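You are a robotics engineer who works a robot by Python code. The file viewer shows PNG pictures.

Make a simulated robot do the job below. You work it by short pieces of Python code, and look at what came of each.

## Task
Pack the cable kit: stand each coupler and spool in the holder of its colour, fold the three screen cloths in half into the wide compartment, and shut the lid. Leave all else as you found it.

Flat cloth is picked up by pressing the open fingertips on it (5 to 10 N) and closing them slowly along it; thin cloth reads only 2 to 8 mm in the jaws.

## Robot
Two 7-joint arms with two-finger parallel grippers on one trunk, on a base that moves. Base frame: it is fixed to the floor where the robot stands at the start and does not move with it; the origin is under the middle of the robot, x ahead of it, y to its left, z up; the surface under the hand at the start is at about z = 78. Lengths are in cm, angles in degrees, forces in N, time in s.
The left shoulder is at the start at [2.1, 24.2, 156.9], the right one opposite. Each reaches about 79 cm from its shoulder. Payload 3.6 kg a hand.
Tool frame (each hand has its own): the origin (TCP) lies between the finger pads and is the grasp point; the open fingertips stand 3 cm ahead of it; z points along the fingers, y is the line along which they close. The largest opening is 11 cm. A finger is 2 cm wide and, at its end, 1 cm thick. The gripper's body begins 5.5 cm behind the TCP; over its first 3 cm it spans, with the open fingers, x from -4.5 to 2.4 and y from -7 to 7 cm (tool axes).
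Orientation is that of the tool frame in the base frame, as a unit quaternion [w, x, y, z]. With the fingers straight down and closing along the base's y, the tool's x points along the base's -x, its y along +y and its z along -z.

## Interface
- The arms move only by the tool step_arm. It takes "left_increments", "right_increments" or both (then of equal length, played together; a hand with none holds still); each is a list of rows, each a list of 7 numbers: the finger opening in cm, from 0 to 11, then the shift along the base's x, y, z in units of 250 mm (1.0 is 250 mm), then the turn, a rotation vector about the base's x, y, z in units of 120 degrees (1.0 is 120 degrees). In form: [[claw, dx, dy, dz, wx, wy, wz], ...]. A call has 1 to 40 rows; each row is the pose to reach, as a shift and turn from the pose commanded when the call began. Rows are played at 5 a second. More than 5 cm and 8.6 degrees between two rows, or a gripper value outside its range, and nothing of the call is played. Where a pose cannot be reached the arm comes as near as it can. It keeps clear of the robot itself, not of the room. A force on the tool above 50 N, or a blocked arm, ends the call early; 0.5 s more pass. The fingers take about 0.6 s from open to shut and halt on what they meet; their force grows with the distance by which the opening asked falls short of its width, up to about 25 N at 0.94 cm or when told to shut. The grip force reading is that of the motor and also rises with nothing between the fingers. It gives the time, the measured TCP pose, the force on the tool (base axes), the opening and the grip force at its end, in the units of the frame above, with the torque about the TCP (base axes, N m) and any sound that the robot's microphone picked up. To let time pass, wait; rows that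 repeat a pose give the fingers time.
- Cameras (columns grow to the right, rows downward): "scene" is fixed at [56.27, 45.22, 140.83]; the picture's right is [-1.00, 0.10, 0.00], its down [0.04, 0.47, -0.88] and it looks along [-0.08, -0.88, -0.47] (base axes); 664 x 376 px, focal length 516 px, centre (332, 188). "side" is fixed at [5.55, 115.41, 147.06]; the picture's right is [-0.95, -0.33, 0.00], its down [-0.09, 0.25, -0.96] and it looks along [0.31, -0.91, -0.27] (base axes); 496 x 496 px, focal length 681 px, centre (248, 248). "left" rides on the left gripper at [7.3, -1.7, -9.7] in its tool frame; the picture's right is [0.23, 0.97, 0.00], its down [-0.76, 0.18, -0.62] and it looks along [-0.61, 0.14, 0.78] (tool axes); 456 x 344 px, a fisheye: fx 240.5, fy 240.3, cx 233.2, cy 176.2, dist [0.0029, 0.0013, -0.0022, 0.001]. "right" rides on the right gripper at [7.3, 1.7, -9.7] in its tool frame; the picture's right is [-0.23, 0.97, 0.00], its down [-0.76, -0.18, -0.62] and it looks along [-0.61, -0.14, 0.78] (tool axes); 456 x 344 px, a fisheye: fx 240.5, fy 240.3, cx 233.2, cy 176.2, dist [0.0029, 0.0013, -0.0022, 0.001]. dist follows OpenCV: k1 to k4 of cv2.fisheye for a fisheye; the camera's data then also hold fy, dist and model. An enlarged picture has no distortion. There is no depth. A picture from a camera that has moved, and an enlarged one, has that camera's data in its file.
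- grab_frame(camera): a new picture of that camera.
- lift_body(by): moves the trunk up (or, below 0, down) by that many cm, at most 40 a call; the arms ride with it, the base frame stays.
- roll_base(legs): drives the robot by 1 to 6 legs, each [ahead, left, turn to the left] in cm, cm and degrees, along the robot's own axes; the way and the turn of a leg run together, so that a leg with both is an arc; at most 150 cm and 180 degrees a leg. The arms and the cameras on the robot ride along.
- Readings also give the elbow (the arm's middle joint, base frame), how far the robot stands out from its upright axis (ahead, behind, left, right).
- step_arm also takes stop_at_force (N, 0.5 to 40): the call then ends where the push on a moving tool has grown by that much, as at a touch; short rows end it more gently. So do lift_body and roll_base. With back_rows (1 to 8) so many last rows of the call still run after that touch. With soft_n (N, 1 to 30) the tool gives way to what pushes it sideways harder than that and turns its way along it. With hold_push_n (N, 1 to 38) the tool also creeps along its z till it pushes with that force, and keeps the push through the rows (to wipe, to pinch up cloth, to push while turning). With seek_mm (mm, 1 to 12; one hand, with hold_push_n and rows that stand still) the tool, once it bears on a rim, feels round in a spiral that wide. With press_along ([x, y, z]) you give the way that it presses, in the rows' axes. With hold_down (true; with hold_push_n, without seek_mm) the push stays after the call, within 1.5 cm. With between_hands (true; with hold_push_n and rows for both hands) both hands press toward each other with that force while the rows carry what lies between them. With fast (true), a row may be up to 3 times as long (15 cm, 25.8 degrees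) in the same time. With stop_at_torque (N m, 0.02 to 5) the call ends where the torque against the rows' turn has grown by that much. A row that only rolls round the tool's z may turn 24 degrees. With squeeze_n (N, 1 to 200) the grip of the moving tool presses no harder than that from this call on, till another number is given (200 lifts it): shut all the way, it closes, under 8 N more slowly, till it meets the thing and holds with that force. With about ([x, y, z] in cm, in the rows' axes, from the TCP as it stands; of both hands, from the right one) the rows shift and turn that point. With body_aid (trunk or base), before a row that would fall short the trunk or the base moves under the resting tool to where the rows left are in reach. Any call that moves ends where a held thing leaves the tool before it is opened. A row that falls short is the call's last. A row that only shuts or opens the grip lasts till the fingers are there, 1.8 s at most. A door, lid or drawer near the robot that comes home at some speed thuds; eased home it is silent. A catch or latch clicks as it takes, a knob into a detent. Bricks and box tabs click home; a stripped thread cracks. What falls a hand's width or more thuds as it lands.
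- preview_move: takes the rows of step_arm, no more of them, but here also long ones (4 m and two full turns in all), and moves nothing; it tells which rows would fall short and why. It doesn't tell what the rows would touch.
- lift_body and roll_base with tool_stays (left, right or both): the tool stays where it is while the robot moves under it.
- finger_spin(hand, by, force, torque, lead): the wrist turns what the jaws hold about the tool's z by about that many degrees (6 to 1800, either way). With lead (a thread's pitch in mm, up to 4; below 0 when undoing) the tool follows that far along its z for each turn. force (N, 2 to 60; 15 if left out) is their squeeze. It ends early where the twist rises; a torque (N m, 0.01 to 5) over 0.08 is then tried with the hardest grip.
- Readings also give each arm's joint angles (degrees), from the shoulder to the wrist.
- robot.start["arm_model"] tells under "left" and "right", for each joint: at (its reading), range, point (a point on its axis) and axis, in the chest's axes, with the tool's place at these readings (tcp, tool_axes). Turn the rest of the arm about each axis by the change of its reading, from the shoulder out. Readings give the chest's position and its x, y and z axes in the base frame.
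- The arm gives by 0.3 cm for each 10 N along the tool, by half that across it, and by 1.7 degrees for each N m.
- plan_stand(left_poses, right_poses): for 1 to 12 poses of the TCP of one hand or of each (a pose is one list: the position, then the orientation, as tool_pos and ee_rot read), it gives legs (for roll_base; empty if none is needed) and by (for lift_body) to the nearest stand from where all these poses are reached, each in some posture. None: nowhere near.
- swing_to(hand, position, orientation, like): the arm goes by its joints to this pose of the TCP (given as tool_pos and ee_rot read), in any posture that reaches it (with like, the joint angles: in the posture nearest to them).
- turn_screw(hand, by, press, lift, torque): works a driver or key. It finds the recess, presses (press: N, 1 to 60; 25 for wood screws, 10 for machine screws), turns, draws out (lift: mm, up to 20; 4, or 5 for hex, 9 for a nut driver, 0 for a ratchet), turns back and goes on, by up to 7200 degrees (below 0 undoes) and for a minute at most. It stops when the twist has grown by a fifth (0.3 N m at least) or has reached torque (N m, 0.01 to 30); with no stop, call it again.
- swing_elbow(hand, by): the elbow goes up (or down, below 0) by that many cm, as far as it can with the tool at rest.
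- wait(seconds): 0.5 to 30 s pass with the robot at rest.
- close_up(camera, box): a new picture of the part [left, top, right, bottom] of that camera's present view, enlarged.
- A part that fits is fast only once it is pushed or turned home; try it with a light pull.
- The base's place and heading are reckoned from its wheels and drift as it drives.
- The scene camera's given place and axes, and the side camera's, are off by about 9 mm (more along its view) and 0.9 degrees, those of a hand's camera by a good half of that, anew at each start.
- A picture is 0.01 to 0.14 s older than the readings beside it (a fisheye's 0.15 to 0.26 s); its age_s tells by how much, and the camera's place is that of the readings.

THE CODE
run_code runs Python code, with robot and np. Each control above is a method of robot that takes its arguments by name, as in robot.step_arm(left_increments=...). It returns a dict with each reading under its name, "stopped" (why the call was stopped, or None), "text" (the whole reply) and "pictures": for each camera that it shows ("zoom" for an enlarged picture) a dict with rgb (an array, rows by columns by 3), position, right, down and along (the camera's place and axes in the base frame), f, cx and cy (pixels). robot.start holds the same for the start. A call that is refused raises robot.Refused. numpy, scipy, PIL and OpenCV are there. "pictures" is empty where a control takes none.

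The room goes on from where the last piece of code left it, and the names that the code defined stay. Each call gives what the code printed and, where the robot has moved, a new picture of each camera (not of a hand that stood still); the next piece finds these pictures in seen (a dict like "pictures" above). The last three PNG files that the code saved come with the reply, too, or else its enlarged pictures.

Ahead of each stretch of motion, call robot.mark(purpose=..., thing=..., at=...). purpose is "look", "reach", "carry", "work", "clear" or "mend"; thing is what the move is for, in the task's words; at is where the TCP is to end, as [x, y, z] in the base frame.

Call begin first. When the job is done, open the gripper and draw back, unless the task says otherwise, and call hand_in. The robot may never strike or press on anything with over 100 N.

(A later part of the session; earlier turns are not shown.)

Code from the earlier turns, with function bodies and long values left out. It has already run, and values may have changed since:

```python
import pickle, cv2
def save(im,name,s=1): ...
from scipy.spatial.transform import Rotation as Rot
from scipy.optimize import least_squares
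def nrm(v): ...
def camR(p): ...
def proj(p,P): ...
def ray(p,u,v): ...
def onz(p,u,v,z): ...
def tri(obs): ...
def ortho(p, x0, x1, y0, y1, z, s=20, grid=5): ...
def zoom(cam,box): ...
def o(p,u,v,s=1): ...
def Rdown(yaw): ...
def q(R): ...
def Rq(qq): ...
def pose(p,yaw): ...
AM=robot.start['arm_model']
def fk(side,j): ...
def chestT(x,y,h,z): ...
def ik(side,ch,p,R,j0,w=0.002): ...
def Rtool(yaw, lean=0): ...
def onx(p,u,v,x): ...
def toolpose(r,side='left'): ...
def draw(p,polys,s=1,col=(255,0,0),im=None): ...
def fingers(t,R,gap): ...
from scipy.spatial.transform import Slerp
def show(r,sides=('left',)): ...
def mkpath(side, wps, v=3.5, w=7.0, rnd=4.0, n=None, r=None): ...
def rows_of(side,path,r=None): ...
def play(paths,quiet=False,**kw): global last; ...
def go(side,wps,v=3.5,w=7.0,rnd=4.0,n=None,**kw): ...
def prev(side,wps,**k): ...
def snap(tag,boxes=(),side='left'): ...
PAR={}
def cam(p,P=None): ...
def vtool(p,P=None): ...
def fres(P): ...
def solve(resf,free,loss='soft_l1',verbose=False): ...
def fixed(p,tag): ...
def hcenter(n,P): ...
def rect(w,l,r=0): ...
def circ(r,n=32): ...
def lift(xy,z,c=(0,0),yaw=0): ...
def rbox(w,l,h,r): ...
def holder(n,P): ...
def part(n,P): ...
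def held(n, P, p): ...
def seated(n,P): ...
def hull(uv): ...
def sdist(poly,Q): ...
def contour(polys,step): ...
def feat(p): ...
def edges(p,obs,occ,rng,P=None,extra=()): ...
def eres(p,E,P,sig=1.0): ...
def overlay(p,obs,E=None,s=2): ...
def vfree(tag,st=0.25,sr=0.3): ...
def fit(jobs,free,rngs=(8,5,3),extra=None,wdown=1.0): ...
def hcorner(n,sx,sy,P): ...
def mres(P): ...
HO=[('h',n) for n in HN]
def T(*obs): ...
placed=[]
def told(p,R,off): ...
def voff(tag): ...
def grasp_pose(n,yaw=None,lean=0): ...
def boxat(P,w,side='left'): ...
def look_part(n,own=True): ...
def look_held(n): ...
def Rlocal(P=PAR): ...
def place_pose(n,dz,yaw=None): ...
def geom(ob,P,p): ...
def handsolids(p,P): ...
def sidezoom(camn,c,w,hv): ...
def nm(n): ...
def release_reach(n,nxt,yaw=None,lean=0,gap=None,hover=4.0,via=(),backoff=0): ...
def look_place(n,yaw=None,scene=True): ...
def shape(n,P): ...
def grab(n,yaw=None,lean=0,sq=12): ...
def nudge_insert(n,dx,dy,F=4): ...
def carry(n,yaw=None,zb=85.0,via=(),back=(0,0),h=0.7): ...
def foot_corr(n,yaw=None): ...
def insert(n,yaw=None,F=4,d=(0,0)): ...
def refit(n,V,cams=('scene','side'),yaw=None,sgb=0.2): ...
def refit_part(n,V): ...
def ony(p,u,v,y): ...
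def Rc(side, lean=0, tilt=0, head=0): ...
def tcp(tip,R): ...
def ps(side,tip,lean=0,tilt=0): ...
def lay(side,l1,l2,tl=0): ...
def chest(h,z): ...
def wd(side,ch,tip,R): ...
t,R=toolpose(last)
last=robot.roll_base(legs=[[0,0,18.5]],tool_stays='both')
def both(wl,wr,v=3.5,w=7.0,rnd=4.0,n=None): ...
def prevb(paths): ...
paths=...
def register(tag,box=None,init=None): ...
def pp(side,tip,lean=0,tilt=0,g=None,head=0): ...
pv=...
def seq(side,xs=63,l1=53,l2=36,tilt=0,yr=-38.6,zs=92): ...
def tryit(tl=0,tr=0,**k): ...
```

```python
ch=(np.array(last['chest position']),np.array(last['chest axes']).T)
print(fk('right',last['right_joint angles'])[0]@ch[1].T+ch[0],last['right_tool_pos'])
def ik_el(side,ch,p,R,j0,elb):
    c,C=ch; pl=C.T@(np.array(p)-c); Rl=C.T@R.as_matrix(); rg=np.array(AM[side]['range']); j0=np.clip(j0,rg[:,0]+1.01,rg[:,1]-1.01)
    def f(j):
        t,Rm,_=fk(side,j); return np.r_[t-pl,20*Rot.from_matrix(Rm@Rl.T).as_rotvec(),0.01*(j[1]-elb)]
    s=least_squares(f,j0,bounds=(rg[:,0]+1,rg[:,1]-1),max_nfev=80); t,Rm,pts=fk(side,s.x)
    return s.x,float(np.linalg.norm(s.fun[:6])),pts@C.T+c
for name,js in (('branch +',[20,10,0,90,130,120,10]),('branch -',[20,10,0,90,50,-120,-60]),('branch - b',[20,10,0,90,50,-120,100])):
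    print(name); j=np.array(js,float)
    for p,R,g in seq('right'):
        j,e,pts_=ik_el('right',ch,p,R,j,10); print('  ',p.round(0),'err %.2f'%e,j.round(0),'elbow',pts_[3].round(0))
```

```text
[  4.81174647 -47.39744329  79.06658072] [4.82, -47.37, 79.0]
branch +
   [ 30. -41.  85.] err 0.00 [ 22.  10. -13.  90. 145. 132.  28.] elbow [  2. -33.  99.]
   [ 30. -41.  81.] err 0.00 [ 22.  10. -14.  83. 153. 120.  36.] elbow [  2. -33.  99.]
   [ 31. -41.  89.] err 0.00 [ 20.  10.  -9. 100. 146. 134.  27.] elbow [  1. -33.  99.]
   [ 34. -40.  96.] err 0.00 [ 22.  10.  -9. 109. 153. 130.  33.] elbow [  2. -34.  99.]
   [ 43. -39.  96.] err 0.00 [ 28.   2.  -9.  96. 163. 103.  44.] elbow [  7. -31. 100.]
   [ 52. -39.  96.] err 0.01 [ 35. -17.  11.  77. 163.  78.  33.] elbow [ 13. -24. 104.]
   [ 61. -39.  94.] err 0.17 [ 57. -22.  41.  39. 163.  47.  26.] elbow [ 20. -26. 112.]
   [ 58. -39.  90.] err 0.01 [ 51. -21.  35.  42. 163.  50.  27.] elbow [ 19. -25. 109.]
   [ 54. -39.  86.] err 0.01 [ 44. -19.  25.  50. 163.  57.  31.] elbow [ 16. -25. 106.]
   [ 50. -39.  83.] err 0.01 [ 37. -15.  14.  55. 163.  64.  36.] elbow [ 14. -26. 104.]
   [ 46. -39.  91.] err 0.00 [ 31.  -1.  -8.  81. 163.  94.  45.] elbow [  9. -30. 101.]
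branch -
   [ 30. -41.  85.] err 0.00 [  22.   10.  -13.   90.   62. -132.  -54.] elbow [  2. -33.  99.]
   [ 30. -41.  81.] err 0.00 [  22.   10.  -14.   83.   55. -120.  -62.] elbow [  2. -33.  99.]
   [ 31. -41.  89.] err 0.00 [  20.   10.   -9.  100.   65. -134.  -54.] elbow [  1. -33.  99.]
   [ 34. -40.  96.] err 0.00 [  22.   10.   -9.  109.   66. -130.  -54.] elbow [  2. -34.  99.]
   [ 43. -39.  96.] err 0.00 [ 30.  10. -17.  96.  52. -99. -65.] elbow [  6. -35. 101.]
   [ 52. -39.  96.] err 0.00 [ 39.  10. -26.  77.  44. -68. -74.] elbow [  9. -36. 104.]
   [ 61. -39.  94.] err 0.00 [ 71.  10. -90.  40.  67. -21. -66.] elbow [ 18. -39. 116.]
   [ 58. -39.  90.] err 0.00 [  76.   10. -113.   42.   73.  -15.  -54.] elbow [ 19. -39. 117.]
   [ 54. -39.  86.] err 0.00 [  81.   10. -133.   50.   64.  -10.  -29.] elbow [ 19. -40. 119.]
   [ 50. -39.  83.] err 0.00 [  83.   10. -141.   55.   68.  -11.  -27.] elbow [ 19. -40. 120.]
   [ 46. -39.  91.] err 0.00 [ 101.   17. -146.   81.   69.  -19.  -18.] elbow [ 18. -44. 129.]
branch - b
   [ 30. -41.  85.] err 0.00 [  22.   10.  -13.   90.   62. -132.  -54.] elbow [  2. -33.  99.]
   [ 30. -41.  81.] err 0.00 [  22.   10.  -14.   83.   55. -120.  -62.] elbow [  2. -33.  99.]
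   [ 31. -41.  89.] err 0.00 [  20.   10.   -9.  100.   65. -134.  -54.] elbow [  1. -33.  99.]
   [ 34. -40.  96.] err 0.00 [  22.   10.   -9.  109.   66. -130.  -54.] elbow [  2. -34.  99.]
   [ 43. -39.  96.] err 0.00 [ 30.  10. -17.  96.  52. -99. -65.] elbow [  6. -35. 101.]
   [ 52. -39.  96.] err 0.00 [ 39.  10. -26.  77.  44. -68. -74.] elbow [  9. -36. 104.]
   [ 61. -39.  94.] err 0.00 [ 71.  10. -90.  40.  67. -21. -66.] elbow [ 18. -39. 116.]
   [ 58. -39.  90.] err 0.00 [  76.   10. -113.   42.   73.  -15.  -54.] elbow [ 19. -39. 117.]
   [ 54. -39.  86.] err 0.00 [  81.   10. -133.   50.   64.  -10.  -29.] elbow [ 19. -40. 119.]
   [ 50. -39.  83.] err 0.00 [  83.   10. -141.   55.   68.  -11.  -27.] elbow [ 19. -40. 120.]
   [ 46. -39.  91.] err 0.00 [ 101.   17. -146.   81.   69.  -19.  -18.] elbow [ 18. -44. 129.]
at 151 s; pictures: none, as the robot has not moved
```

```python
HP=np.array([[x,y,z] for x in (-1,1) for y in (-6.5,6.5) for z in (3,-5)]+[[x,y,z] for x in (-4.5,2.4) for y in (-6,6) for z in (-5.5,-9)]+[[x,y,z] for x in (7,9.8) for y in (0,3.4) for z in (-9,-13)])
def swingsim(side,j0,j1,gap=11,pr=True):
    H=HP.copy(); H[:8,1]*=(gap/2+1.2)/6.5
    for s in np.linspace(0,1,13):
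        j=j0+(j1-j0)*s; t,Rm,pts=fk(side,j); W=(H@Rm.T+t)@ch[1].T+ch[0]; pw=pts@ch[1].T+ch[0]; tw=t@ch[1].T+ch[0]
        if pr: print('%.2f'%s,'tcp',tw.round(0),'wrist',pw[5].round(0),'elb',pw[3].round(0),'ymin',W[W[:,1].argmin()].round(0),'zmin',W[W[:,2].argmin()].round(0))
jr0=np.array(last['right_joint angles'])
for p,R in (([30.15,-40.6,87],Rc('right')),([28,-34,92],Rc('right'))):
    j1,e,_=ik_el('right',ch,p,R,np.array([20,10,0,90,50,-120,-60.]),10); print(p,j1.round(0),e); swingsim('right',jr0,j1)
```

```text
[30.15, -40.6, 87] [  23.   10.  -12.   92.   67. -139.  -49.] 5.546481448425757e-12
0.00 tcp [  5. -47.  79.] wrist [  5. -47.  98.] elb [-11. -23.  97.] ymin [  4. -55.  85.] zmin [  9. -42.  76.]
0.08 tcp [  6. -55.  81.] wrist [  8. -47.  98.] elb [-10. -24.  97.] ymin [  6. -62.  81.] zmin [  7. -50.  75.]
0.17 tcp [ 10. -61.  85.] wrist [ 10. -47.  99.] elb [ -9. -25.  97.] ymin [ 11. -67.  88.] zmin [  9. -58.  79.]
0.25 tcp [ 16. -64.  92.] wrist [ 13. -47.  99.] elb [ -7. -26.  97.] ymin [ 20. -68.  96.] zmin [ 12. -65.  85.]
0.33 tcp [ 23. -64.  98.] wrist [ 15. -46. 100.] elb [ -6. -27.  97.] ymin [ 18. -69.  96.] zmin [ 17. -60.  92.]
0.42 tcp [ 30. -60. 104.] wrist [ 17. -46. 101.] elb [ -5. -28.  97.] ymin [ 27. -66. 104.] zmin [ 28. -50.  97.]
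0.50 tcp [ 36. -53. 106.] wrist [ 20. -45. 101.] elb [ -4. -29.  97.] ymin [ 35. -59. 111.] zmin [ 30. -50.  97.]
0.58 tcp [ 40. -46. 106.] wrist [ 22. -44. 102.] elb [ -3. -30.  97.] ymin [ 33. -50. 110.] zmin [ 33. -49.  98.]
0.67 tcp [ 42. -39. 103.] wrist [ 24. -44. 103.] elb [ -1. -30.  98.] ymin [ 35. -48. 100.] zmin [ 37. -41.  97.]
0.75 tcp [ 41. -34.  98.] wrist [ 25. -43. 104.] elb [ -0. -31.  98.] ymin [ 38. -45. 101.] zmin [ 45. -38.  93.]
0.83 tcp [ 38. -33.  92.] wrist [ 27. -42. 105.] elb [  1. -32.  98.] ymin [ 35. -43.  96.] zmin [ 43. -37.  89.]
0.92 tcp [ 34. -35.  88.] wrist [ 29. -41. 105.] elb [  2. -33.  99.] ymin [ 27. -48.  96.] zmin [ 29. -32.  84.]
1.00 tcp [ 30. -41.  87.] wrist [ 30. -41. 106.] elb [  3. -34. 100.] ymin [ 30. -50. 100.] zmin [ 23. -40.  84.]
[28, -34, 92] [  23.   16.  -25.  109.   98. -163.  -10.] 0.0033225589116586914
0.00 tcp [  5. -47.  79.] wrist [  5. -47.  98.] elb [-11. -23.  97.] ymin [  4. -55.  85.] zmin [  9. -42.  76.]
0.08 tcp [  8. -55.  82.] wrist [  8. -47.  99.] elb [-10. -24.  97.] ymin [  7. -62.  82.] zmin [  9. -50.  76.]
0.17 tcp [ 13. -60.  88.] wrist [ 11. -46. 100.] elb [ -9. -25.  97.] ymin [ 14. -67.  91.] zmin [ 14. -58.  81.]
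0.25 tcp [ 20. -62.  96.] wrist [ 13. -46. 102.] elb [ -8. -27.  97.] ymin [ 24. -66. 101.] zmin [ 19. -64.  88.]
0.33 tcp [ 27. -60. 104.] wrist [ 16. -45. 103.] elb [ -7. -28.  97.] ymin [ 24. -66. 100.] zmin [ 21. -54.  96.]
0.42 tcp [ 33. -54. 110.] wrist [ 18. -44. 104.] elb [ -5. -29.  97.] ymin [ 33. -61. 109.] zmin [ 25. -54. 102.]
0.50 tcp [ 37. -45. 114.] wrist [ 20. -43. 105.] elb [ -4. -30.  97.] ymin [ 32. -51. 110.] zmin [ 33. -41. 104.]
0.58 tcp [ 39. -35. 114.] wrist [ 22. -41. 107.] elb [ -3. -31.  97.] ymin [ 32. -45. 114.] zmin [ 34. -39. 104.]
0.67 tcp [ 38. -27. 110.] wrist [ 24. -40. 108.] elb [ -2. -32.  98.] ymin [ 35. -37. 104.] zmin [ 31. -32. 103.]
0.75 tcp [ 35. -23. 104.] wrist [ 25. -38. 109.] elb [ -1. -33.  98.] ymin [ 36. -35. 104.] zmin [ 38. -23.  98.]
0.83 tcp [ 32. -23.  98.] wrist [ 26. -37. 110.] elb [ -0. -34.  99.] ymin [ 21. -35.  99.] zmin [ 37. -25.  93.]
0.92 tcp [ 29. -27.  93.] wrist [ 27. -35. 110.] elb [  0. -35.  99.] ymin [ 24. -41. 101.] zmin [ 35. -29.  90.]
1.00 tcp [ 28. -34.  92.] wrist [ 28. -34. 111.] elb [  1. -36. 100.] ymin [ 28. -44. 105.] zmin [ 21. -35.  89.]
at 151 s; pictures: none, as the robot has not moved
```

```python
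def jpose(side,j):
    t,Rm,_=fk(side,j); return t@ch[1].T+ch[0],Rot.from_matrix(ch[1]@Rm)
j1,e,_=ik_el('right',ch,[30.15,-40.6,86],Rc('right'),np.array([20,10,0,90,50,-120,-60.]),10)
Ja=np.array([-2,0,12,118,158,85,90.]); Jb=np.array([12,2,0,104,158,10,0.]); Jc=np.array([18,5,-6,98,140,-35,-45.])
for a,b in ((jr0,Ja),(Ja,Jb),(Jb,Jc),(Jc,j1)):
    print('--');
    H=HP.copy()
    for s in np.linspace(0,1,6)[1:]:
        j=a+(b-a)*s; t,Rm,pts=fk('right',j); W=(H@Rm.T+t)@ch[1].T+ch[0]; pw=pts@ch[1].T+ch[0]; tw=t@ch[1].T+ch[0]; M=ch[1]@Rm
        print('tcp',tw.round(0),'z',M[:,2].round(2),'x',M[:,0].round(2),'wrist',pw[5].round(0),'elb',pw[3].round(0),'ymin',W[W[:,1].argmin()].round(0),'zmin',W[W[:,2].argmin()].round(0))
```

```text
--
tcp [  9. -48.  80.] z [ 0.08 -0.11 -0.99] x [-0.87  0.48 -0.12] wrist [  7. -46.  99.] elb [-10. -23.  97.] ymin [  9. -55.  87.] zmin [ 11. -43.  77.]
tcp [ 13. -49.  82.] z [ 0.17 -0.2  -0.96] x [-0.95  0.23 -0.22] wrist [  9. -45. 100.] elb [-10. -24.  97.] ymin [ 12. -56.  80.] zmin [ 14. -43.  78.]
tcp [ 17. -49.  84.] z [ 0.28 -0.28 -0.92] x [-0.96 -0.04 -0.28] wrist [ 11. -44. 102.] elb [ -9. -24.  97.] ymin [ 16. -56.  83.] zmin [ 17. -44.  79.]
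tcp [ 21. -49.  87.] z [ 0.4  -0.34 -0.85] x [-0.9  -0.3  -0.31] wrist [ 13. -43. 103.] elb [ -8. -24.  97.] ymin [ 22. -56.  87.] zmin [ 20. -44.  81.]
tcp [ 25. -48.  90.] z [ 0.52 -0.38 -0.76] x [-0.8  -0.53 -0.29] wrist [ 15. -41. 104.] elb [ -7. -24.  97.] ymin [ 27. -55.  91.] zmin [ 24. -45.  84.]
--
tcp [ 28. -50.  93.] z [ 0.61 -0.5  -0.61] x [-0.61 -0.79  0.04] wrist [ 17. -41. 104.] elb [ -6. -25.  97.] ymin [ 33. -55.  96.] zmin [ 28. -49.  86.]
tcp [ 32. -52.  97.] z [ 0.7  -0.58 -0.42] x [-0.39 -0.8   0.45] wrist [ 19. -41. 105.] elb [ -5. -26.  97.] ymin [ 30. -55.  91.] zmin [ 31. -54.  90.]
tcp [ 35. -52. 101.] z [ 0.77 -0.6  -0.21] x [-0.21 -0.55  0.81] wrist [ 21. -41. 105.] elb [ -3. -26.  97.] ymin [ 34. -58.  97.] zmin [ 29. -50.  95.]
tcp [ 38. -51. 105.] z [ 0.83 -0.56  0.02] x [-0.1  -0.11  0.99] wrist [ 23. -40. 105.] elb [ -2. -27.  97.] ymin [ 37. -58. 105.] zmin [ 28. -50. 100.]
tcp [ 41. -49. 110.] z [ 0.85 -0.47  0.23] x [-0.04  0.38  0.92] wrist [ 25. -40. 105.] elb [ -1. -28.  97.] ymin [ 40. -56. 111.] zmin [ 36. -42. 102.]
--
tcp [ 41. -47. 112.] z [ 0.85 -0.39  0.35] x [-0.01  0.66  0.75] wrist [ 25. -40. 105.] elb [ -0. -28.  97.] ymin [ 41. -53. 116.] zmin [ 37. -43. 102.]
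tcp [ 42. -45. 114.] z [ 0.85 -0.28  0.45] x [0.03 0.87 0.49] wrist [ 26. -40. 105.] elb [  0. -29.  98.] ymin [ 34. -50. 114.] zmin [ 37. -44. 103.]
tcp [ 43. -43. 116.] z [ 0.84 -0.15  0.53] x [0.07 0.98 0.17] wrist [ 27. -40. 106.] elb [  1. -29.  98.] ymin [ 34. -47. 117.] zmin [ 38. -45. 105.]
tcp [ 43. -40. 117.] z [0.82 0.   0.57] x [ 0.11  0.98 -0.16] wrist [ 27. -40. 106.] elb [  1. -30.  98.] ymin [ 38. -45. 107.] zmin [ 39. -39. 106.]
tcp [ 43. -37. 117.] z [0.8  0.16 0.57] x [ 0.15  0.87 -0.46] wrist [ 28. -40. 106.] elb [  2. -30.  98.] ymin [ 39. -45. 110.] zmin [ 34. -30. 105.]
--
tcp [ 43. -30. 113.] z [0.77 0.51 0.38] x [ 0.09  0.5  -0.86] wrist [ 28. -40. 106.] elb [  2. -31.  98.] ymin [ 40. -41. 111.] zmin [ 34. -32. 100.]
tcp [ 42. -27. 105.] z [ 0.7   0.71 -0.01] x [ 0.   -0.02 -1.  ] wrist [ 29. -40. 106.] elb [  2. -32.  99.] ymin [ 40. -37. 103.] zmin [ 34. -31.  96.]
tcp [ 40. -27.  96.] z [ 0.55  0.69 -0.48] x [-0.07 -0.53 -0.85] wrist [ 29. -40. 105.] elb [  2. -32.  99.] ymin [ 32. -41.  94.] zmin [ 31. -37.  91.]
tcp [ 36. -32.  89.] z [ 0.31  0.42 -0.85] x [-0.08 -0.88 -0.46] wrist [ 30. -40. 105.] elb [  2. -33.  99.] ymin [ 31. -47.  96.] zmin [ 30. -31.  84.]
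tcp [ 30. -41.  86.] z [-0.  0. -1.] x [ 0. -1.  0.] wrist [ 30. -41. 105.] elb [  3. -34.  99.] ymin [ 30. -50.  99.] zmin [ 24. -40.  83.]
at 151 s; pictures: none, as the robot has not moved
```

```python
from scipy.optimize import minimize
def handpts(side,j,gap):
    H=HP.copy(); H[:8,1]*=(gap/2+1.2)/6.5
    t,Rm,pts=fk(side,j); return (H@Rm.T+t)@ch[1].T+ch[0],pts@ch[1].T+ch[0],t@ch[1].T+ch[0]
def boxd(P,lo,hi): return np.linalg.norm(np.maximum(np.maximum(np.array(lo)-P,P-np.array(hi)),0),axis=-1)+np.minimum(np.max(np.maximum(np.array(lo)-P,P-np.array(hi)),axis=-1),0)
def clear(j,gap):
    W,pw,tw=handpts('right',j,gap)
    arm=np.array([pw[3]+(pw[5]-pw[3])*s for s in (0,.33,.66,1)])
    room=lambda P:np.minimum.reduce([P[:,1]+62,boxd(P,[15.5,-48,0],[80,80,78]),boxd(P,[44,-47,0],[80,4,83.3]),boxd(P,[26,-62,85],[56,-52,105]),boxd(P,[15,-62,102],[65,-54,106])])
    tor=np.hypot(arm[:,0]-2.5,arm[:,1]+1.2)-18-5
    return min(room(W).min(),room(arm).min()-5),min(tor.min(),(np.hypot(W[:,0]-2.5,W[:,1]+1.2)-18).min()),tw
rg=np.array(AM['right']['range'])
def cost(x,js,je,pr=False):
    J=[js]+list(x.reshape(-1,7))+[je]; c=0; prev_=None; k=0
    for a,b in zip(J[:-1],J[1:]):
        c+=0.03*np.linalg.norm(b-a)
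        for s in np.linspace(0,1,9)[1:]:
            k+=1; gap=max(4.2,11-k*1.5); r_,t_,tw=clear(a+(b-a)*s,gap)
            c+=max(0,4.5-r_)**2+max(0,2-t_)**2
            if prev_ is not None: c+=0.1*np.linalg.norm(tw-prev_)
            prev_=tw
            if pr: print(tw.round(0),round(r_,1),round(t_,1))
    return c
j1,e,_=ik_el('right',ch,[30.15,-39,87],Rc('right'),np.array([20,10,0,90,50,-120,-60.]),10)
x0=np.r_[[10,0,-5,110,155,110,80.],[25,10,-25,95,150,-12,-40]]
s=minimize(cost,x0,args=(jr0,j1),method='L-BFGS-B',bounds=[(a+6,b-6) for a,b in rg]*2,options=dict(maxiter=60,eps=0.05))
print(s.x.reshape(-1,7).round(0),s.fun); cost(s.x,jr0,j1,True)
```

```text
[[-24.   8.  -7. 118. 124.  39.  67.]
 [-13.  40. -12. 110. 111. -11.  36.]] 17.72468318688193
[  5. -49.  79.] 6.5 3.3
[  6. -51.  80.] 5.2 3.8
[  7. -52.  81.] 4.8 4.3
[ 10. -52.  82.] 5.3 4.8
[ 13. -51.  84.] 5.4 5.3
[ 16. -49.  86.] 4.5 4.8
[ 19. -46.  87.] 5.0 4.2
[ 21. -42.  89.] 7.2 3.5
[ 23. -43.  90.] 5.4 5.2
[ 24. -43.  92.] 4.5 6.9
[ 26. -43.  93.] 4.6 8.7
[ 27. -43.  94.] 5.0 10.5
[ 27. -42.  94.] 5.7 12.3
[ 28. -42.  94.] 5.7 14.1
[ 28. -42.  94.] 4.8 16.0
[ 28. -42.  94.] 4.5 16.5
[ 29. -38.  93.] 7.3 15.0
[ 30. -35.  92.] 6.8 14.1
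[ 30. -33.  90.] 6.9 14.6
[ 30. -32.  88.] 6.3 14.2
[ 30. -32.  86.] 5.0 12.6
[ 30. -34.  85.] 4.4 11.3
[ 30. -36.  86.] 4.2 10.1
[ 30. -39.  87.] 3.2 9.2
at 151 s; pictures: none, as the robot has not moved
```

```python
from scipy.interpolate import PchipInterpolator
Jv=s.x.reshape(-1,7)
def jpath(J,n):
    J=np.array(J); d=np.r_[0,np.cumsum(np.linalg.norm(np.diff(J,axis=0),axis=1))]; f=PchipInterpolator(d/d[-1],J,axis=0)
    return f(np.linspace(0,1,n+1)[1:])
JP=jpath([jr0,Jv[0],Jv[1],j1],24)
for j in JP[::2]:
    p,R=jpose('right',j); W,pw,tw=handpts('right',j,4.2); print(p.round(0),R.as_matrix()[:,2].round(2),R.as_matrix()[:,0].round(2),'wr',pw[5].round(0),'el',pw[3].round(0),np.round(clear(j,4.2)[:2],1),j[5].round())
rowsR=[jpose('right',j)+(4.2,) for j in JP]+[(p,R,4.2) for p,R,g in seq('right',xs=62)[1:]]
print(robot.preview_move(right_increments=rows_of('right',rowsR))['text'])
print(robot.preview_move(right_increments=rows_of('right',rowsR[:24]))['text'])
```

```text
[  5. -47.  79.] [-0.06 -0.18 -0.98] [-0.92  0.4  -0.02] wr [  6. -44.  97.] el [-13. -22.  97.] [6.4 2.9] 110.0
[  8. -47.  80.] [ 0.03 -0.48 -0.88] [-0.95 -0.28  0.12] wr [  8. -38.  97.] el [-16. -21.  98.] [5.9 3.7] 89.0
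[ 14. -46.  83.] [ 0.28 -0.66 -0.7 ] [-0.59 -0.7   0.42] wr [  9. -33.  96.] el [-18. -21.  99.] [2.7 3.2] 68.0
[ 20. -43.  87.] [ 0.58 -0.67 -0.47] [-0.13 -0.64  0.76] wr [  9. -30.  96.] el [-19. -22.  99.] [5.4 3.3] 47.0
[ 24. -42.  91.] [ 0.83 -0.52 -0.22] [ 0.18 -0.12  0.98] wr [  8. -32.  96.] el [-20. -26. 100.] [5.9 5.9] 26.0
[ 27. -42.  94.] [ 0.98 -0.17 -0.12] [0.2  0.64 0.74] wr [  8. -39.  96.] el [-20. -36. 102.] [ 6.1 13.9] 6.0
[ 28. -41.  94.] [ 0.97  0.15 -0.2 ] [-0.1   0.97  0.23] wr [  9. -44.  97.] el [-19. -40. 104.] [ 5.1 16.1] -16.0
[ 28. -38.  91.] [ 0.86  0.37 -0.36] [-0.47  0.85 -0.24] wr [ 12. -45.  98.] el [-16. -41. 103.] [ 5.2 15.7] -37.0
[ 27. -38.  88.] [ 0.67  0.47 -0.58] [-0.74  0.4  -0.54] wr [ 14. -46.  99.] el [-14. -41. 103.] [ 3.1 17.7] -60.0
[ 26. -39.  85.] [ 0.45  0.43 -0.78] [-0.81 -0.18 -0.56] wr [ 17. -47. 100.] el [-11. -41. 102.] [ 2.5 18.7] -82.0
[ 26. -40.  84.] [ 0.23  0.29 -0.93] [-0.63 -0.68 -0.37] wr [ 22. -45. 102.] el [ -7. -39. 101.] [ 2.9 16.1] -105.0
[ 28. -40.  85.] [ 0.06  0.1  -0.99] [-0.24 -0.96 -0.11] wr [ 27. -42. 104.] el [ -1. -36.  99.] [ 1.6 11.9] -128.0
right hand would fall short: row 9, 10, 11, 12, 13, 14, 15, 16, 17, 18, 19, 20, 30, 31, 32 (row 9: the arm would meet the robot's body; short by 1.3 cm and 150.0 degrees; another posture of the arm reaches the last pose; with body_aid the robot looks for a place from which the rows are in reach)
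right hand would fall short: row 9, 10, 11, 12, 13, 14, 15, 16, 17, 18, 19, 20 (row 9: the arm would meet the robot's body; short by 1.3 cm and 150.0 degrees; another posture of the arm reaches the last pose; with body_aid the robot looks for a place from which the rows are in reach)
at 151 s; pictures: scene, side
```

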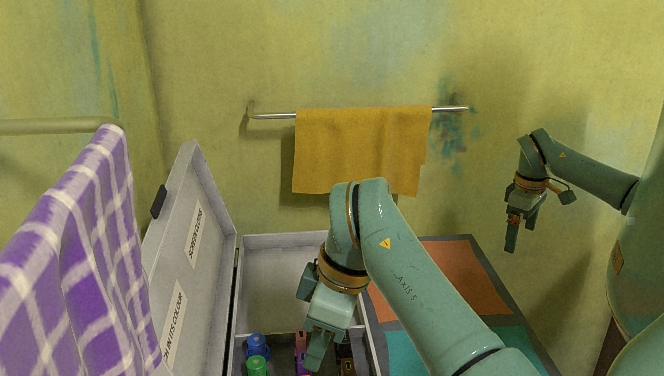

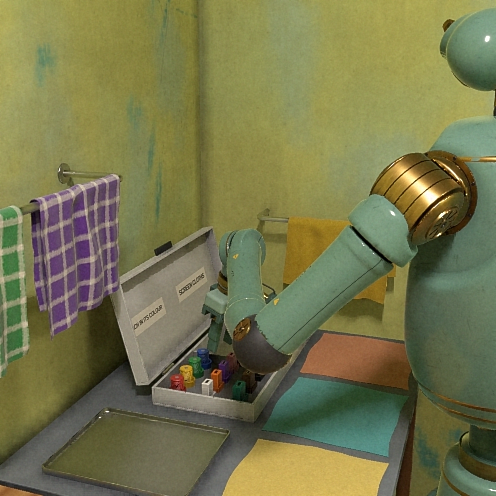

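```python
def clear(j,gap):
    W,pw,tw=handpts('right',j,gap)
    arm=np.array([pw[3]+(pw[5]-pw[3])*s for s in (0,.33,.66,1)]+[(pw[3]+pw[1])/2])
    room=lambda P:np.minimum.reduce([P[:,1]+62,P[:,0]+32,boxd(P,[15.5,-48,0],[80,80,78]),boxd(P,[44,-47,0],[80,4,83.3]),boxd(P,[26,-62,85],[56,-52,105]),boxd(P,[15,-62,102],[65,-54,106])])
    tor=np.hypot(arm[:,0]-2.5,arm[:,1]+1.2)-18-5
    return min(room(W).min(),room(arm).min()-5),min(tor[:4].min(),(np.hypot(W[:,0]-2.5,W[:,1]+1.2)-18).min()),tw
def cost2(x,js,je,pr=False,lim=5.5):
    J=[js]+list(x.reshape(-1,7))+[je]; c=0; pv_=None
    for a,b in zip(J[:-1],J[1:]):
        c+=0.02*np.linalg.norm(b-a)
        for s in np.linspace(0,1,9)[1:]:
            j=a+(b-a)*s; r_,t_,tw=clear(j,4.2); Rm=Rot.from_matrix(fk('right',j)[1])
            c+=max(0,lim-r_)**2+max(0,7-t_)**2+0.02*max(0,5-j[1])**2
            if pv_ is not None: c+=0.1*np.linalg.norm(tw-pv_[0])+0.03*np.degrees((Rm*pv_[1].inv()).magnitude())
            pv_=(tw,Rm)
            if pr:
                M=ch[1]@Rm.as_matrix(); W,pw,_=handpts('right',j,4.2); print(tw.round(0),M[:,2].round(2),M[:,0].round(2),'wr',pw[5].round(0),'el',pw[3].round(0),round(r_,1),round(t_,1))
    return c
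best=[]
for pa,ya in (([16,-36,90],10),([22,-36,90],40),([10,-40,88],-10)):
    ja,e,_=ik_el('right',ch,pa,Rtool(ya),jr0,8)
    for x0 in ([10,15,-10,105,140,-20,-20.],[0,30,-10,110,100,-20,0.]):
        b=[(a+6,b-6) for a,b in rg]; b[5]=(-60,-22)
        s=minimize(cost2,np.array(x0),args=(ja,j1),method='L-BFGS-B',bounds=b,options=dict(maxiter=40,eps=0.05))
        print(pa,ya,round(e,2),ja.round(0),s.x.round(0),round(s.fun,1)); best.append((s.fun,ja,s.x))
_,ja,xv=min(best,key=lambda b:b[0]); cost2(xv,ja,j1,True)
```

```text
[16, -36, 90] 10 0.01 [ -1.  18.  -9. 128. 126. 163.  91.] [ 20.  37. -60.  96. 158. -22.  -4.] 32.4
[16, -36, 90] 10 0.01 [ -1.  18.  -9. 128. 126. 163.  91.] [ 58.  50. -97. 102. 129. -22.   1.] 33.6
[22, -36, 90] 40 0.01 [ 10.  15. -14. 117. 125. 163.  63.] [ 22.  31. -59.  93. 158. -22.  -9.] 31.7
[22, -36, 90] 40 0.01 [ 10.  15. -14. 117. 125. 163.  63.] [ 37.  34. -74.  90. 151. -22. -22.] 32.1
[10, -40, 88] -10 0.0 [-11.   8.  11. 129. 126. 154.  95.] [ 41.  30. -81.  86. 158. -22. -11.] 35.5
[10, -40, 88] -10 0.0 [-11.   8.  11. 129. 126. 154.  95.] [-10.  17. -18. 124.  98. -22.  -4.] 92.6
[ 25. -40.  89.] [ 0.07 -0.28 -0.96] [-0.4  -0.89  0.23] wr [ 23. -35. 107.] el [ -4. -34.  98.] 7.6 10.2
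[ 29. -42.  90.] [ 0.25 -0.47 -0.84] [ 0.03 -0.87  0.5 ] wr [ 24. -33. 106.] el [ -4. -35.  99.] 5.3 10.4
[ 34. -42.  91.] [ 0.49 -0.53 -0.69] [ 0.37 -0.59  0.72] wr [ 24. -32. 104.] el [ -4. -36.  99.] 5.4 10.7
[ 38. -40.  92.] [ 0.72 -0.45 -0.53] [ 0.52 -0.15  0.84] wr [ 25. -31. 102.] el [ -4. -37. 100.] 6.1 11.0
[ 41. -35.  92.] [ 0.9  -0.24 -0.37] [0.43 0.31 0.85] wr [ 24. -31.  99.] el [ -4. -38. 100.] 5.9 11.1
[ 42. -29.  93.] [ 0.97  0.06 -0.24] [0.15 0.65 0.74] wr [ 24. -30.  97.] el [ -4. -39. 100.] 5.7 11.0
[ 40. -23.  92.] [ 0.92  0.37 -0.14] [-0.24  0.79  0.56] wr [ 23. -30.  95.] el [ -4. -40. 101.] 5.5 11.0
[ 36. -18.  91.] [ 0.75  0.66 -0.05] [-0.61  0.72  0.32] wr [ 22. -30.  92.] el [ -4. -41. 101.] 6.6 7.2
[ 36. -16.  95.] [0.62 0.79 0.02] [-0.78  0.62 -0.08] wr [ 24. -31.  94.] el [ -3. -40. 101.] 9.7 7.0
[ 35. -15.  96.] [ 0.47  0.88 -0.02] [-0.79  0.41 -0.47] wr [ 26. -31.  96.] el [ -2. -39. 101.] 11.4 7.1
[ 34. -15.  95.] [ 0.34  0.92 -0.17] [-0.66  0.11 -0.74] wr [ 27. -32.  98.] el [ -1. -38. 100.] 11.4 9.5
[ 33. -17.  93.] [ 0.26  0.89 -0.38] [-0.48 -0.22 -0.85] wr [ 28. -33. 100.] el [ -0. -37. 100.] 10.0 11.6
[ 33. -20.  90.] [ 0.21  0.76 -0.61] [-0.3  -0.54 -0.78] wr [ 29. -35. 102.] el [  0. -36. 100.] 8.4 12.0
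[ 33. -26.  88.] [ 0.17  0.55 -0.81] [-0.17 -0.8  -0.58] wr [ 30. -36. 104.] el [  1. -35. 100.] 6.9 11.1
[ 32. -32.  87.] [ 0.11  0.29 -0.95] [-0.07 -0.95 -0.29] wr [ 30. -37. 105.] el [  2. -34.  99.] 5.4 10.1
[ 30. -39.  87.] [-0.  0. -1.] [ 0. -1.  0.] wr [ 30. -39. 106.] el [  3. -33.  99.] 3.2 9.2
at 151 s; pictures: none, as the robot has not moved
```

```python
pa,Ra=jpose('right',ja+(xv-ja)*0.25); pa=pa+[0,2.5,1]
path=mkpath('right',[([7,-44,88],Rtool(-20),8),([19,-39,90],None,None),(pa,Ra,4.2)],v=3.5,w=7.2)
Rs=Slerp([0,1],Rot.concatenate([toolpose(last,'right')[1],Ra]))
N=len(path); path=[(p,Rs(0.5-0.5*np.cos(np.pi*(i+1)/N)) if False else Rs((i+1)/N),max(4.2,11-(i+1)*0.8)) for i,(p,R,g) in enumerate(path)]
for p,R,g in path[1::2]:
    H=HP.copy(); H[:8,1]*=(g/2+1.2)/6.5; W=R.apply(H)+p; print(p.round(0),W[W[:,1].argmin()].round(0),W[W[:,2].argmin()].round(0))
txt=robot.preview_move(right_increments=rows_of('right',path))['text']; print(N,txt)
if txt.startswith('every'):
    robot.mark(purpose='reach',thing='orange screen cloth',at=[30.15,-40.6,81])
    play({'right':path})
```

```text
[  6. -46.  82.] [  6. -53.  88.] [ 10. -42.  79.]
[  7. -44.  87.] [  9. -51.  93.] [ 10. -40.  83.]
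[ 13. -42.  89.] [ 16. -48.  95.] [ 14. -38.  85.]
[ 19. -39.  90.] [ 24. -44.  96.] [ 20. -37.  86.]
[ 20. -39.  90.] [ 19. -44.  97.] [ 20. -37.  86.]
[ 21. -39.  90.] [ 21. -44.  97.] [ 21. -37.  86.]
[ 22. -39.  90.] [ 23. -44.  89.] [ 22. -37.  86.]
[ 24. -39.  90.] [ 25. -44.  89.] [ 22. -38.  86.]
[ 25. -40.  90.] [ 27. -43.  89.] [ 23. -38.  86.]
[ 26. -40.  90.] [ 20. -43. 102.] [ 24. -39.  86.]
[ 27. -40.  91.] [ 23. -44. 102.] [ 25. -40.  87.]
[ 28. -40.  91.] [ 25. -44. 103.] [ 26. -40.  87.]
[ 29. -40.  91.] [ 23. -45. 102.] [ 26. -41.  87.]
26 every row is in reach
t 156.8 stop=None
 right pos [ 28.71 -39.9   90.64] z_ax [ 0.252 -0.473 -0.844] yaw 98.4 gap 4.21 gripF 0.1 F [0.5, -0.4, 0.0] T [0.06, 0.05, 0.01] j [ 26.  33. -48. 114. 143. 124.  64.] elbow [-2.31, -42.79, 103.22] ["right joints allow a turn about the tool's z of: [140.0, -260.0]"]
at 157 s; pictures: scene, right, side
```

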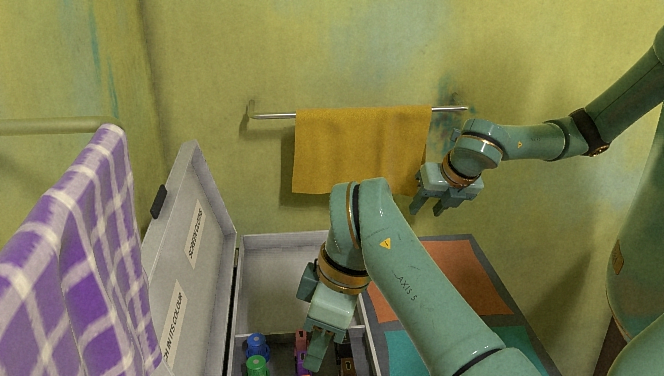

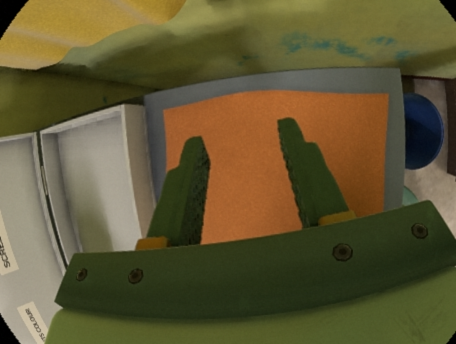

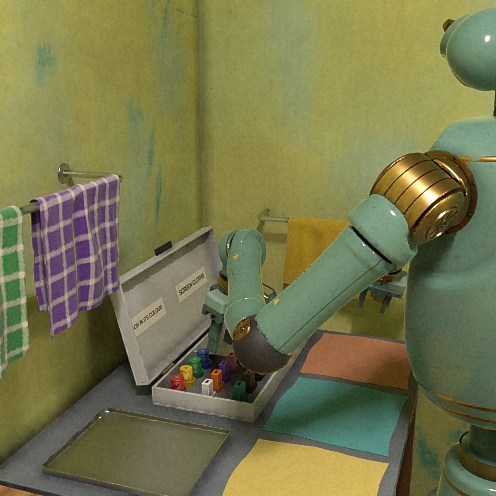

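```python
jn=np.array(last['right_joint angles']); ch=(np.array(last['chest position']),np.array(last['chest axes']).T)
res=[]
for x0 in ([26,33,-55,100,130,-60,-10.],[35,35,-70,95,120,-70,-20.],[25,25,-40,100,100,-80,-30.]):
    b=[(a+8,b-8) for a,b in rg]; b[5]=(-110,-55)
    s=minimize(cost2,np.array(x0),args=(jn,j1),method='L-BFGS-B',bounds=b,options=dict(maxiter=50,eps=0.05)); res.append((s.fun,s.x)); print(s.x.round(0),round(s.fun,1))
xv=min(res,key=lambda r:r[0])[1]; cost2(xv,jn,j1,True)
print('direct'); cost2(np.zeros(0),jn,j1,True)
```

```text
[ 29.  36. -55.  85. 143. -55.  -0.] 26.8
[ 29.  36. -56.  85. 143. -55.   0.] 26.8
[ 28.  36. -54.  85. 143. -55.   2.] 26.8
[ 34. -42.  92.] [ 0.49 -0.54 -0.69] [ 0.27 -0.66  0.7 ] wr [ 24. -32. 105.] el [ -2. -43. 103.] 6.0 13.7
[ 38. -42.  94.] [ 0.7  -0.49 -0.51] [ 0.41 -0.31  0.86] wr [ 25. -33. 104.] el [ -2. -43. 104.] 5.4 14.4
[ 41. -40.  95.] [ 0.87 -0.35 -0.35] [0.41 0.1  0.91] wr [ 25. -34. 102.] el [ -2. -43. 104.] 7.4 15.2
[ 43. -37.  96.] [ 0.97 -0.12 -0.22] [0.25 0.49 0.84] wr [ 25. -35. 100.] el [ -2. -43. 104.] 8.1 16.0
[ 44. -33.  96.] [ 0.98  0.15 -0.15] [-0.02  0.76  0.66] wr [ 25. -36.  99.] el [ -2. -44. 104.] 9.2 16.8
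[ 42. -29.  95.] [ 0.89  0.44 -0.13] [-0.35  0.84  0.41] wr [ 25. -37.  97.] el [ -2. -44. 104.] 7.7 17.1
[ 38. -26.  93.] [ 0.71  0.68 -0.17] [-0.67  0.73  0.14] wr [ 25. -39.  96.] el [ -2. -44. 104.] 6.6 14.7
[ 33. -24.  90.] [ 0.46  0.86 -0.24] [-0.89  0.45 -0.1 ] wr [ 24. -40.  94.] el [ -2. -44. 104.] 7.1 12.7
[ 32. -22.  90.] [ 0.34  0.89 -0.3 ] [-0.9   0.22 -0.37] wr [ 26. -39.  96.] el [ -2. -43. 104.] 7.9 12.7
[ 32. -22.  90.] [ 0.24  0.88 -0.41] [-0.82 -0.04 -0.57] wr [ 27. -38.  98.] el [ -1. -42. 103.] 8.0 14.1
[ 32. -22.  89.] [ 0.18  0.82 -0.54] [-0.67 -0.3  -0.68] wr [ 28. -38. 100.] el [ -0. -40. 102.] 7.3 13.9
[ 32. -24.  88.] [ 0.14  0.72 -0.68] [-0.49 -0.55 -0.68] wr [ 29. -38. 101.] el [  0. -39. 101.] 6.5 15.0
[ 32. -27.  87.] [ 0.12  0.57 -0.81] [-0.33 -0.75 -0.58] wr [ 30. -38. 103.] el [  1. -38. 101.] 5.9 13.5
[ 32. -30.  87.] [ 0.1   0.4  -0.91] [-0.19 -0.89 -0.41] wr [ 30. -38. 104.] el [  2. -36. 100.] 5.4 12.1
[ 32. -35.  87.] [ 0.07  0.2  -0.98] [-0.09 -0.98 -0.2 ] wr [ 30. -38. 105.] el [  2. -35. 100.] 5.2 10.7
[ 30. -39.  87.] [-0.  0. -1.] [-0. -1.  0.] wr [ 30. -39. 106.] el [  3. -33.  99.] 3.2 9.2
direct
[ 38. -43.  98.] [ 0.66 -0.6  -0.46] [ 0.21 -0.44  0.87] wr [ 25. -32. 107.] el [ -2. -42. 103.] 4.5 13.5
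[ 43. -42. 107.] [ 0.88 -0.47 -0.01] [0.14 0.26 0.95] wr [ 26. -33. 107.] el [ -1. -41. 102.] 6.5 14.2
[ 45. -36. 113.] [ 0.95 -0.12  0.29] [-0.05  0.84  0.53] wr [ 27. -34. 108.] el [ -0. -39. 101.] 12.5 13.9
[ 46. -29. 113.] [0.92 0.28 0.29] [-0.24  0.95 -0.19] wr [ 28. -35. 108.] el [  0. -38. 101.] 12.5 13.6
[ 45. -25. 108.] [ 0.82  0.57 -0.01] [-0.36  0.51 -0.78] wr [ 29. -36. 108.] el [  1. -37. 100.] 11.4 12.9
[ 42. -25.  99.] [ 0.65  0.62 -0.45] [-0.41 -0.22 -0.89] wr [ 30. -37. 107.] el [  2. -36. 100.] 10.3 11.7
[ 37. -31.  91.] [ 0.37  0.39 -0.84] [-0.31 -0.8  -0.51] wr [ 30. -38. 107.] el [  2. -35. 100.] 6.0 10.4
[ 30. -39.  87.] [-0.  0. -1.] [-0. -1.  0.] wr [ 30. -39. 106.] el [  3. -33.  99.] 3.2 9.2
at 157 s; pictures: none, as the robot has not moved
```

```python
pv_,Rv_=jpose('right',xv)
last=robot.swing_to(hand='right',position=[float(a) for a in pv_],orientation=q(Rv_),like=[float(a) for a in xv]); show(last,('left','right'))
pv={'left':[([40,-14,92],Rtool(-60),4.2)]+[(p,R,4.2) for p,R,g in seq('left',xs=62.5)],'right':[([32,-31,89],Slerp([0,1],Rot.concatenate([toolpose(last,'right')[1],Rc('right')]))(0.6),4.2)]+[(p,R,4.2) for p,R,g in seq('right',xs=62.5)]}
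prevb({k:[(np.array(p,float),R,g) for p,R,g in v] for k,v in pv.items()})
```

```text
t 160.7 stop=None
 left pos [52.95 -3.33 92.99] z_ax [ 0.25  -0.079 -0.965] yaw -18.3 gap 4.03 gripF 0.1 F [-0.3, 0.0, 0.0] T [0.0, -0.04, 0.0] j [  36.   27.  -39.  101.   71. -121.   88.] elbow [35.7, 23.5, 104.6]
 right pos [ 33.07 -23.75  89.87] z_ax [ 0.46   0.856 -0.237] yaw -5.6 gap 4.21 gripF 0.1 F [-1.1, 1.3, 0.7] T [-0.14, -0.03, -0.28] j [ 28.  36. -54.  85. 142. -56.   1.] elbow [-2.68, -44.01, 104.1] 
every row is in reach
at 161 s; pictures: scene, right, side
```

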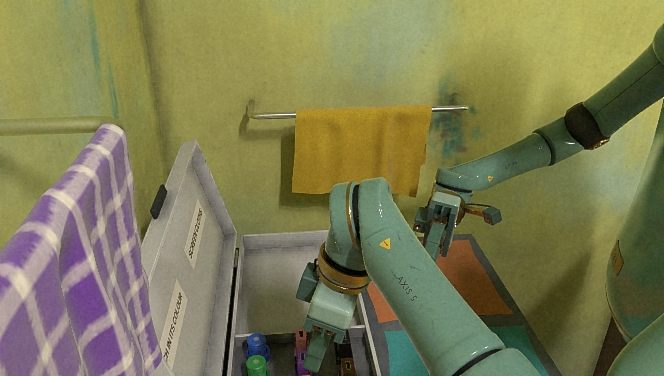

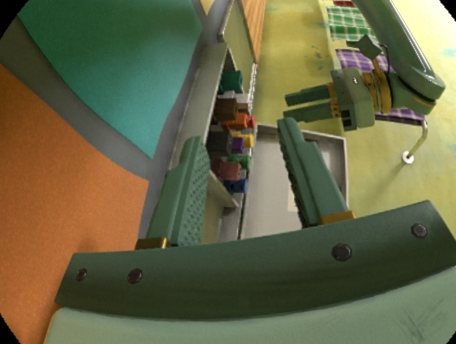

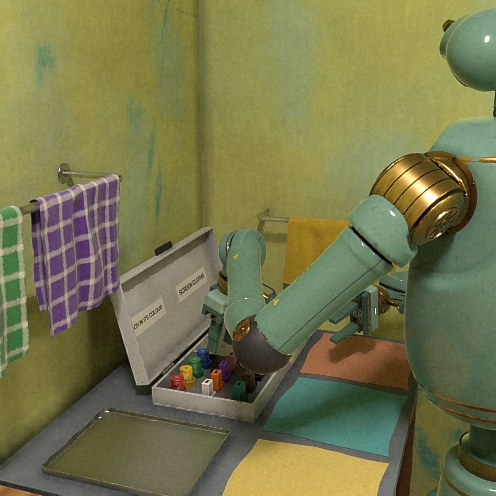

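```python
def hp(side,p,R,g):
    H=HP.copy(); H[:8,1]*=(g/2+1.2)/6.5
    if side=='left': H[16:,1]*=-1
    ax=np.array([[0,0,z] for z in (-11,-15,-19)])
    return R.apply(H)+p,R.apply(ax)+p
def checkpair(paths,step=2):
    for (pl,Rl,gl),(pr_,Rr,gr) in list(zip(paths['left'],paths['right']))[step-1::step]:
        a,aa=hp('left',pl,Rl,gl); b,bb=hp('right',pr_,Rr,gr)
        d=min(np.linalg.norm(a[:,None]-b[None],axis=2).min(),np.linalg.norm(aa[:,None]-bb[None],axis=2).min()-9.2)
        print(pl.round(0),pr_.round(0),'gap %.1f'%d,'zmin %.1f %.1f'%(a[:,2].min(),b[:,2].min()),'ymin %.1f'%b[:,1].min())
Rm_=Slerp([0,1],Rot.concatenate([toolpose(last,'right')[1],Rc('right')]))(0.62)
paths=both([([40,-13,91],Rtool(-60,5),4.2),([30.15,-25.2,84.5],Rc('left'),4.2)],[([31.5,-33,89],Rm_,4.2),([30.15,-40.6,84.5],Rc('right'),4.2)],w=6.8)
checkpair(paths); txt=robot.preview_move(**{s+'_increments':rows_of(s,p) for s,p in paths.items()})['text']; print(txt)
if txt.startswith('every'): play(paths)
```

```text
[51. -4. 93.] [ 33. -25.  90.] gap 17.6 zmin 89.6 85.3 ymin -36.2
[49. -6. 92.] [ 33. -26.  90.] gap 16.6 zmin 89.2 85.3 ymin -37.6
[47. -8. 92.] [ 32. -28.  89.] gap 16.1 zmin 88.8 85.0 ymin -39.5
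[ 44. -10.  92.] [ 32. -29.  89.] gap 15.6 zmin 88.5 84.9 ymin -42.3
[ 42. -12.  91.] [ 32. -31.  89.] gap 13.4 zmin 88.1 84.7 ymin -44.5
[ 40. -14.  91.] [ 32. -32.  89.] gap 11.2 zmin 87.4 84.5 ymin -46.2
[ 37. -17.  89.] [ 31. -34.  88.] gap 9.2 zmin 86.0 84.0 ymin -47.9
[ 35. -19.  88.] [ 31. -36.  87.] gap 7.7 zmin 84.5 83.2 ymin -49.2
[ 32. -22.  86.] [ 31. -39.  86.] gap 6.7 zmin 83.0 82.3 ymin -50.0
[ 31. -25.  85.] [ 30. -40.  85.] gap 6.4 zmin 81.7 81.6 ymin -50.4
every row is in reach
t 165.5 stop=None
 left pos [ 30.13 -25.22  84.5 ] z_ax [ 0.001 -0.004 -1.   ] yaw -90.1 gap 4.03 gripF 0.1 F [-0.4, 0.3, 0.0] T [-0.03, -0.06, 0.0] j [  43.  -10.  -67.   68.   68. -113.   38.] elbow [29.0, 3.8, 104.69]
 right pos [ 30.22 -40.54  84.53] z_ax [ 0. -0. -1.] yaw 90.0 gap 4.21 gripF 0.0 F [-0.3, -0.4, 0.2] T [0.06, -0.03, -0.01] j [ 50.  39. -71.  89.  86. -95. -41.] elbow [3.09, -48.18, 110.5] ["left joints allow a turn about the tool's z of: [210.0, -60.0]", "right joints allow a turn about the tool's z of: [210.0, -130.0]"]
at 165 s; pictures: scene, right, left, side
```

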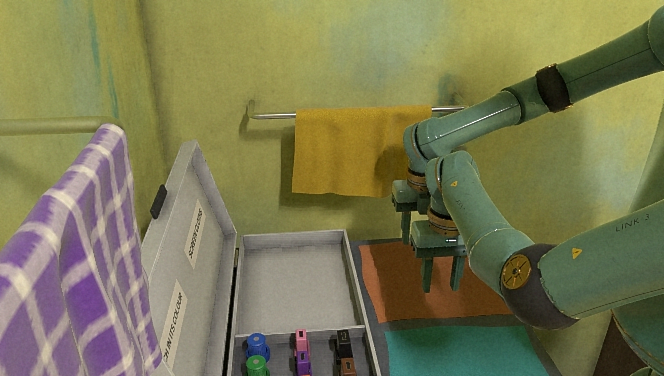

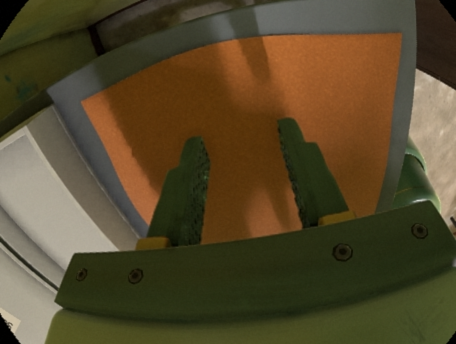

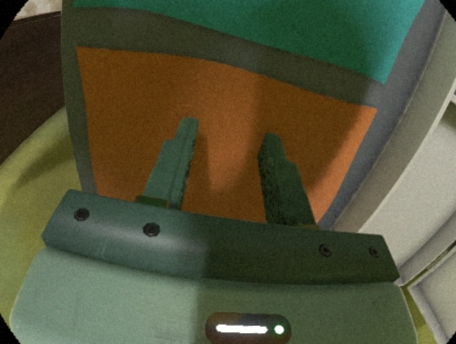

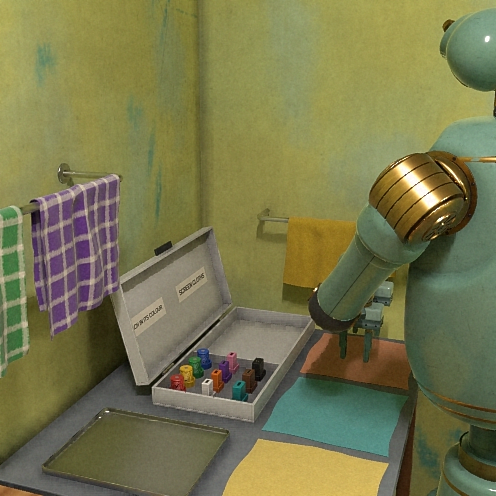

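```python
VR=snap('c1r',[[170,100,320,250]],side='right'); VL=snap('c1l',[],side='left')
t,R=toolpose(last,'right')
save(draw(cam(VR[1]),fingers(t,R,last['right_finger_gap']),2),'a.png')
def cloth_ortho(V,x0,x1,y0,y1,z=77.95,s=20):
    im=ortho(cam(V),x0,x1,y0,y1,z,s=s,grid=2); t=V['t']
    cv2.drawMarker(im,(int((y1-t[1])*s),int((x1-t[0])*s)),(255,255,255),cv2.MARKER_CROSS,14,1); return im
save(np.hstack([cloth_ortho(VL[0],14,46,-36,-16),cloth_ortho(VR[0],14,46,-50,-30)]),'b.png')
```

```text
at 165 s; pictures: a.png, b.png
```

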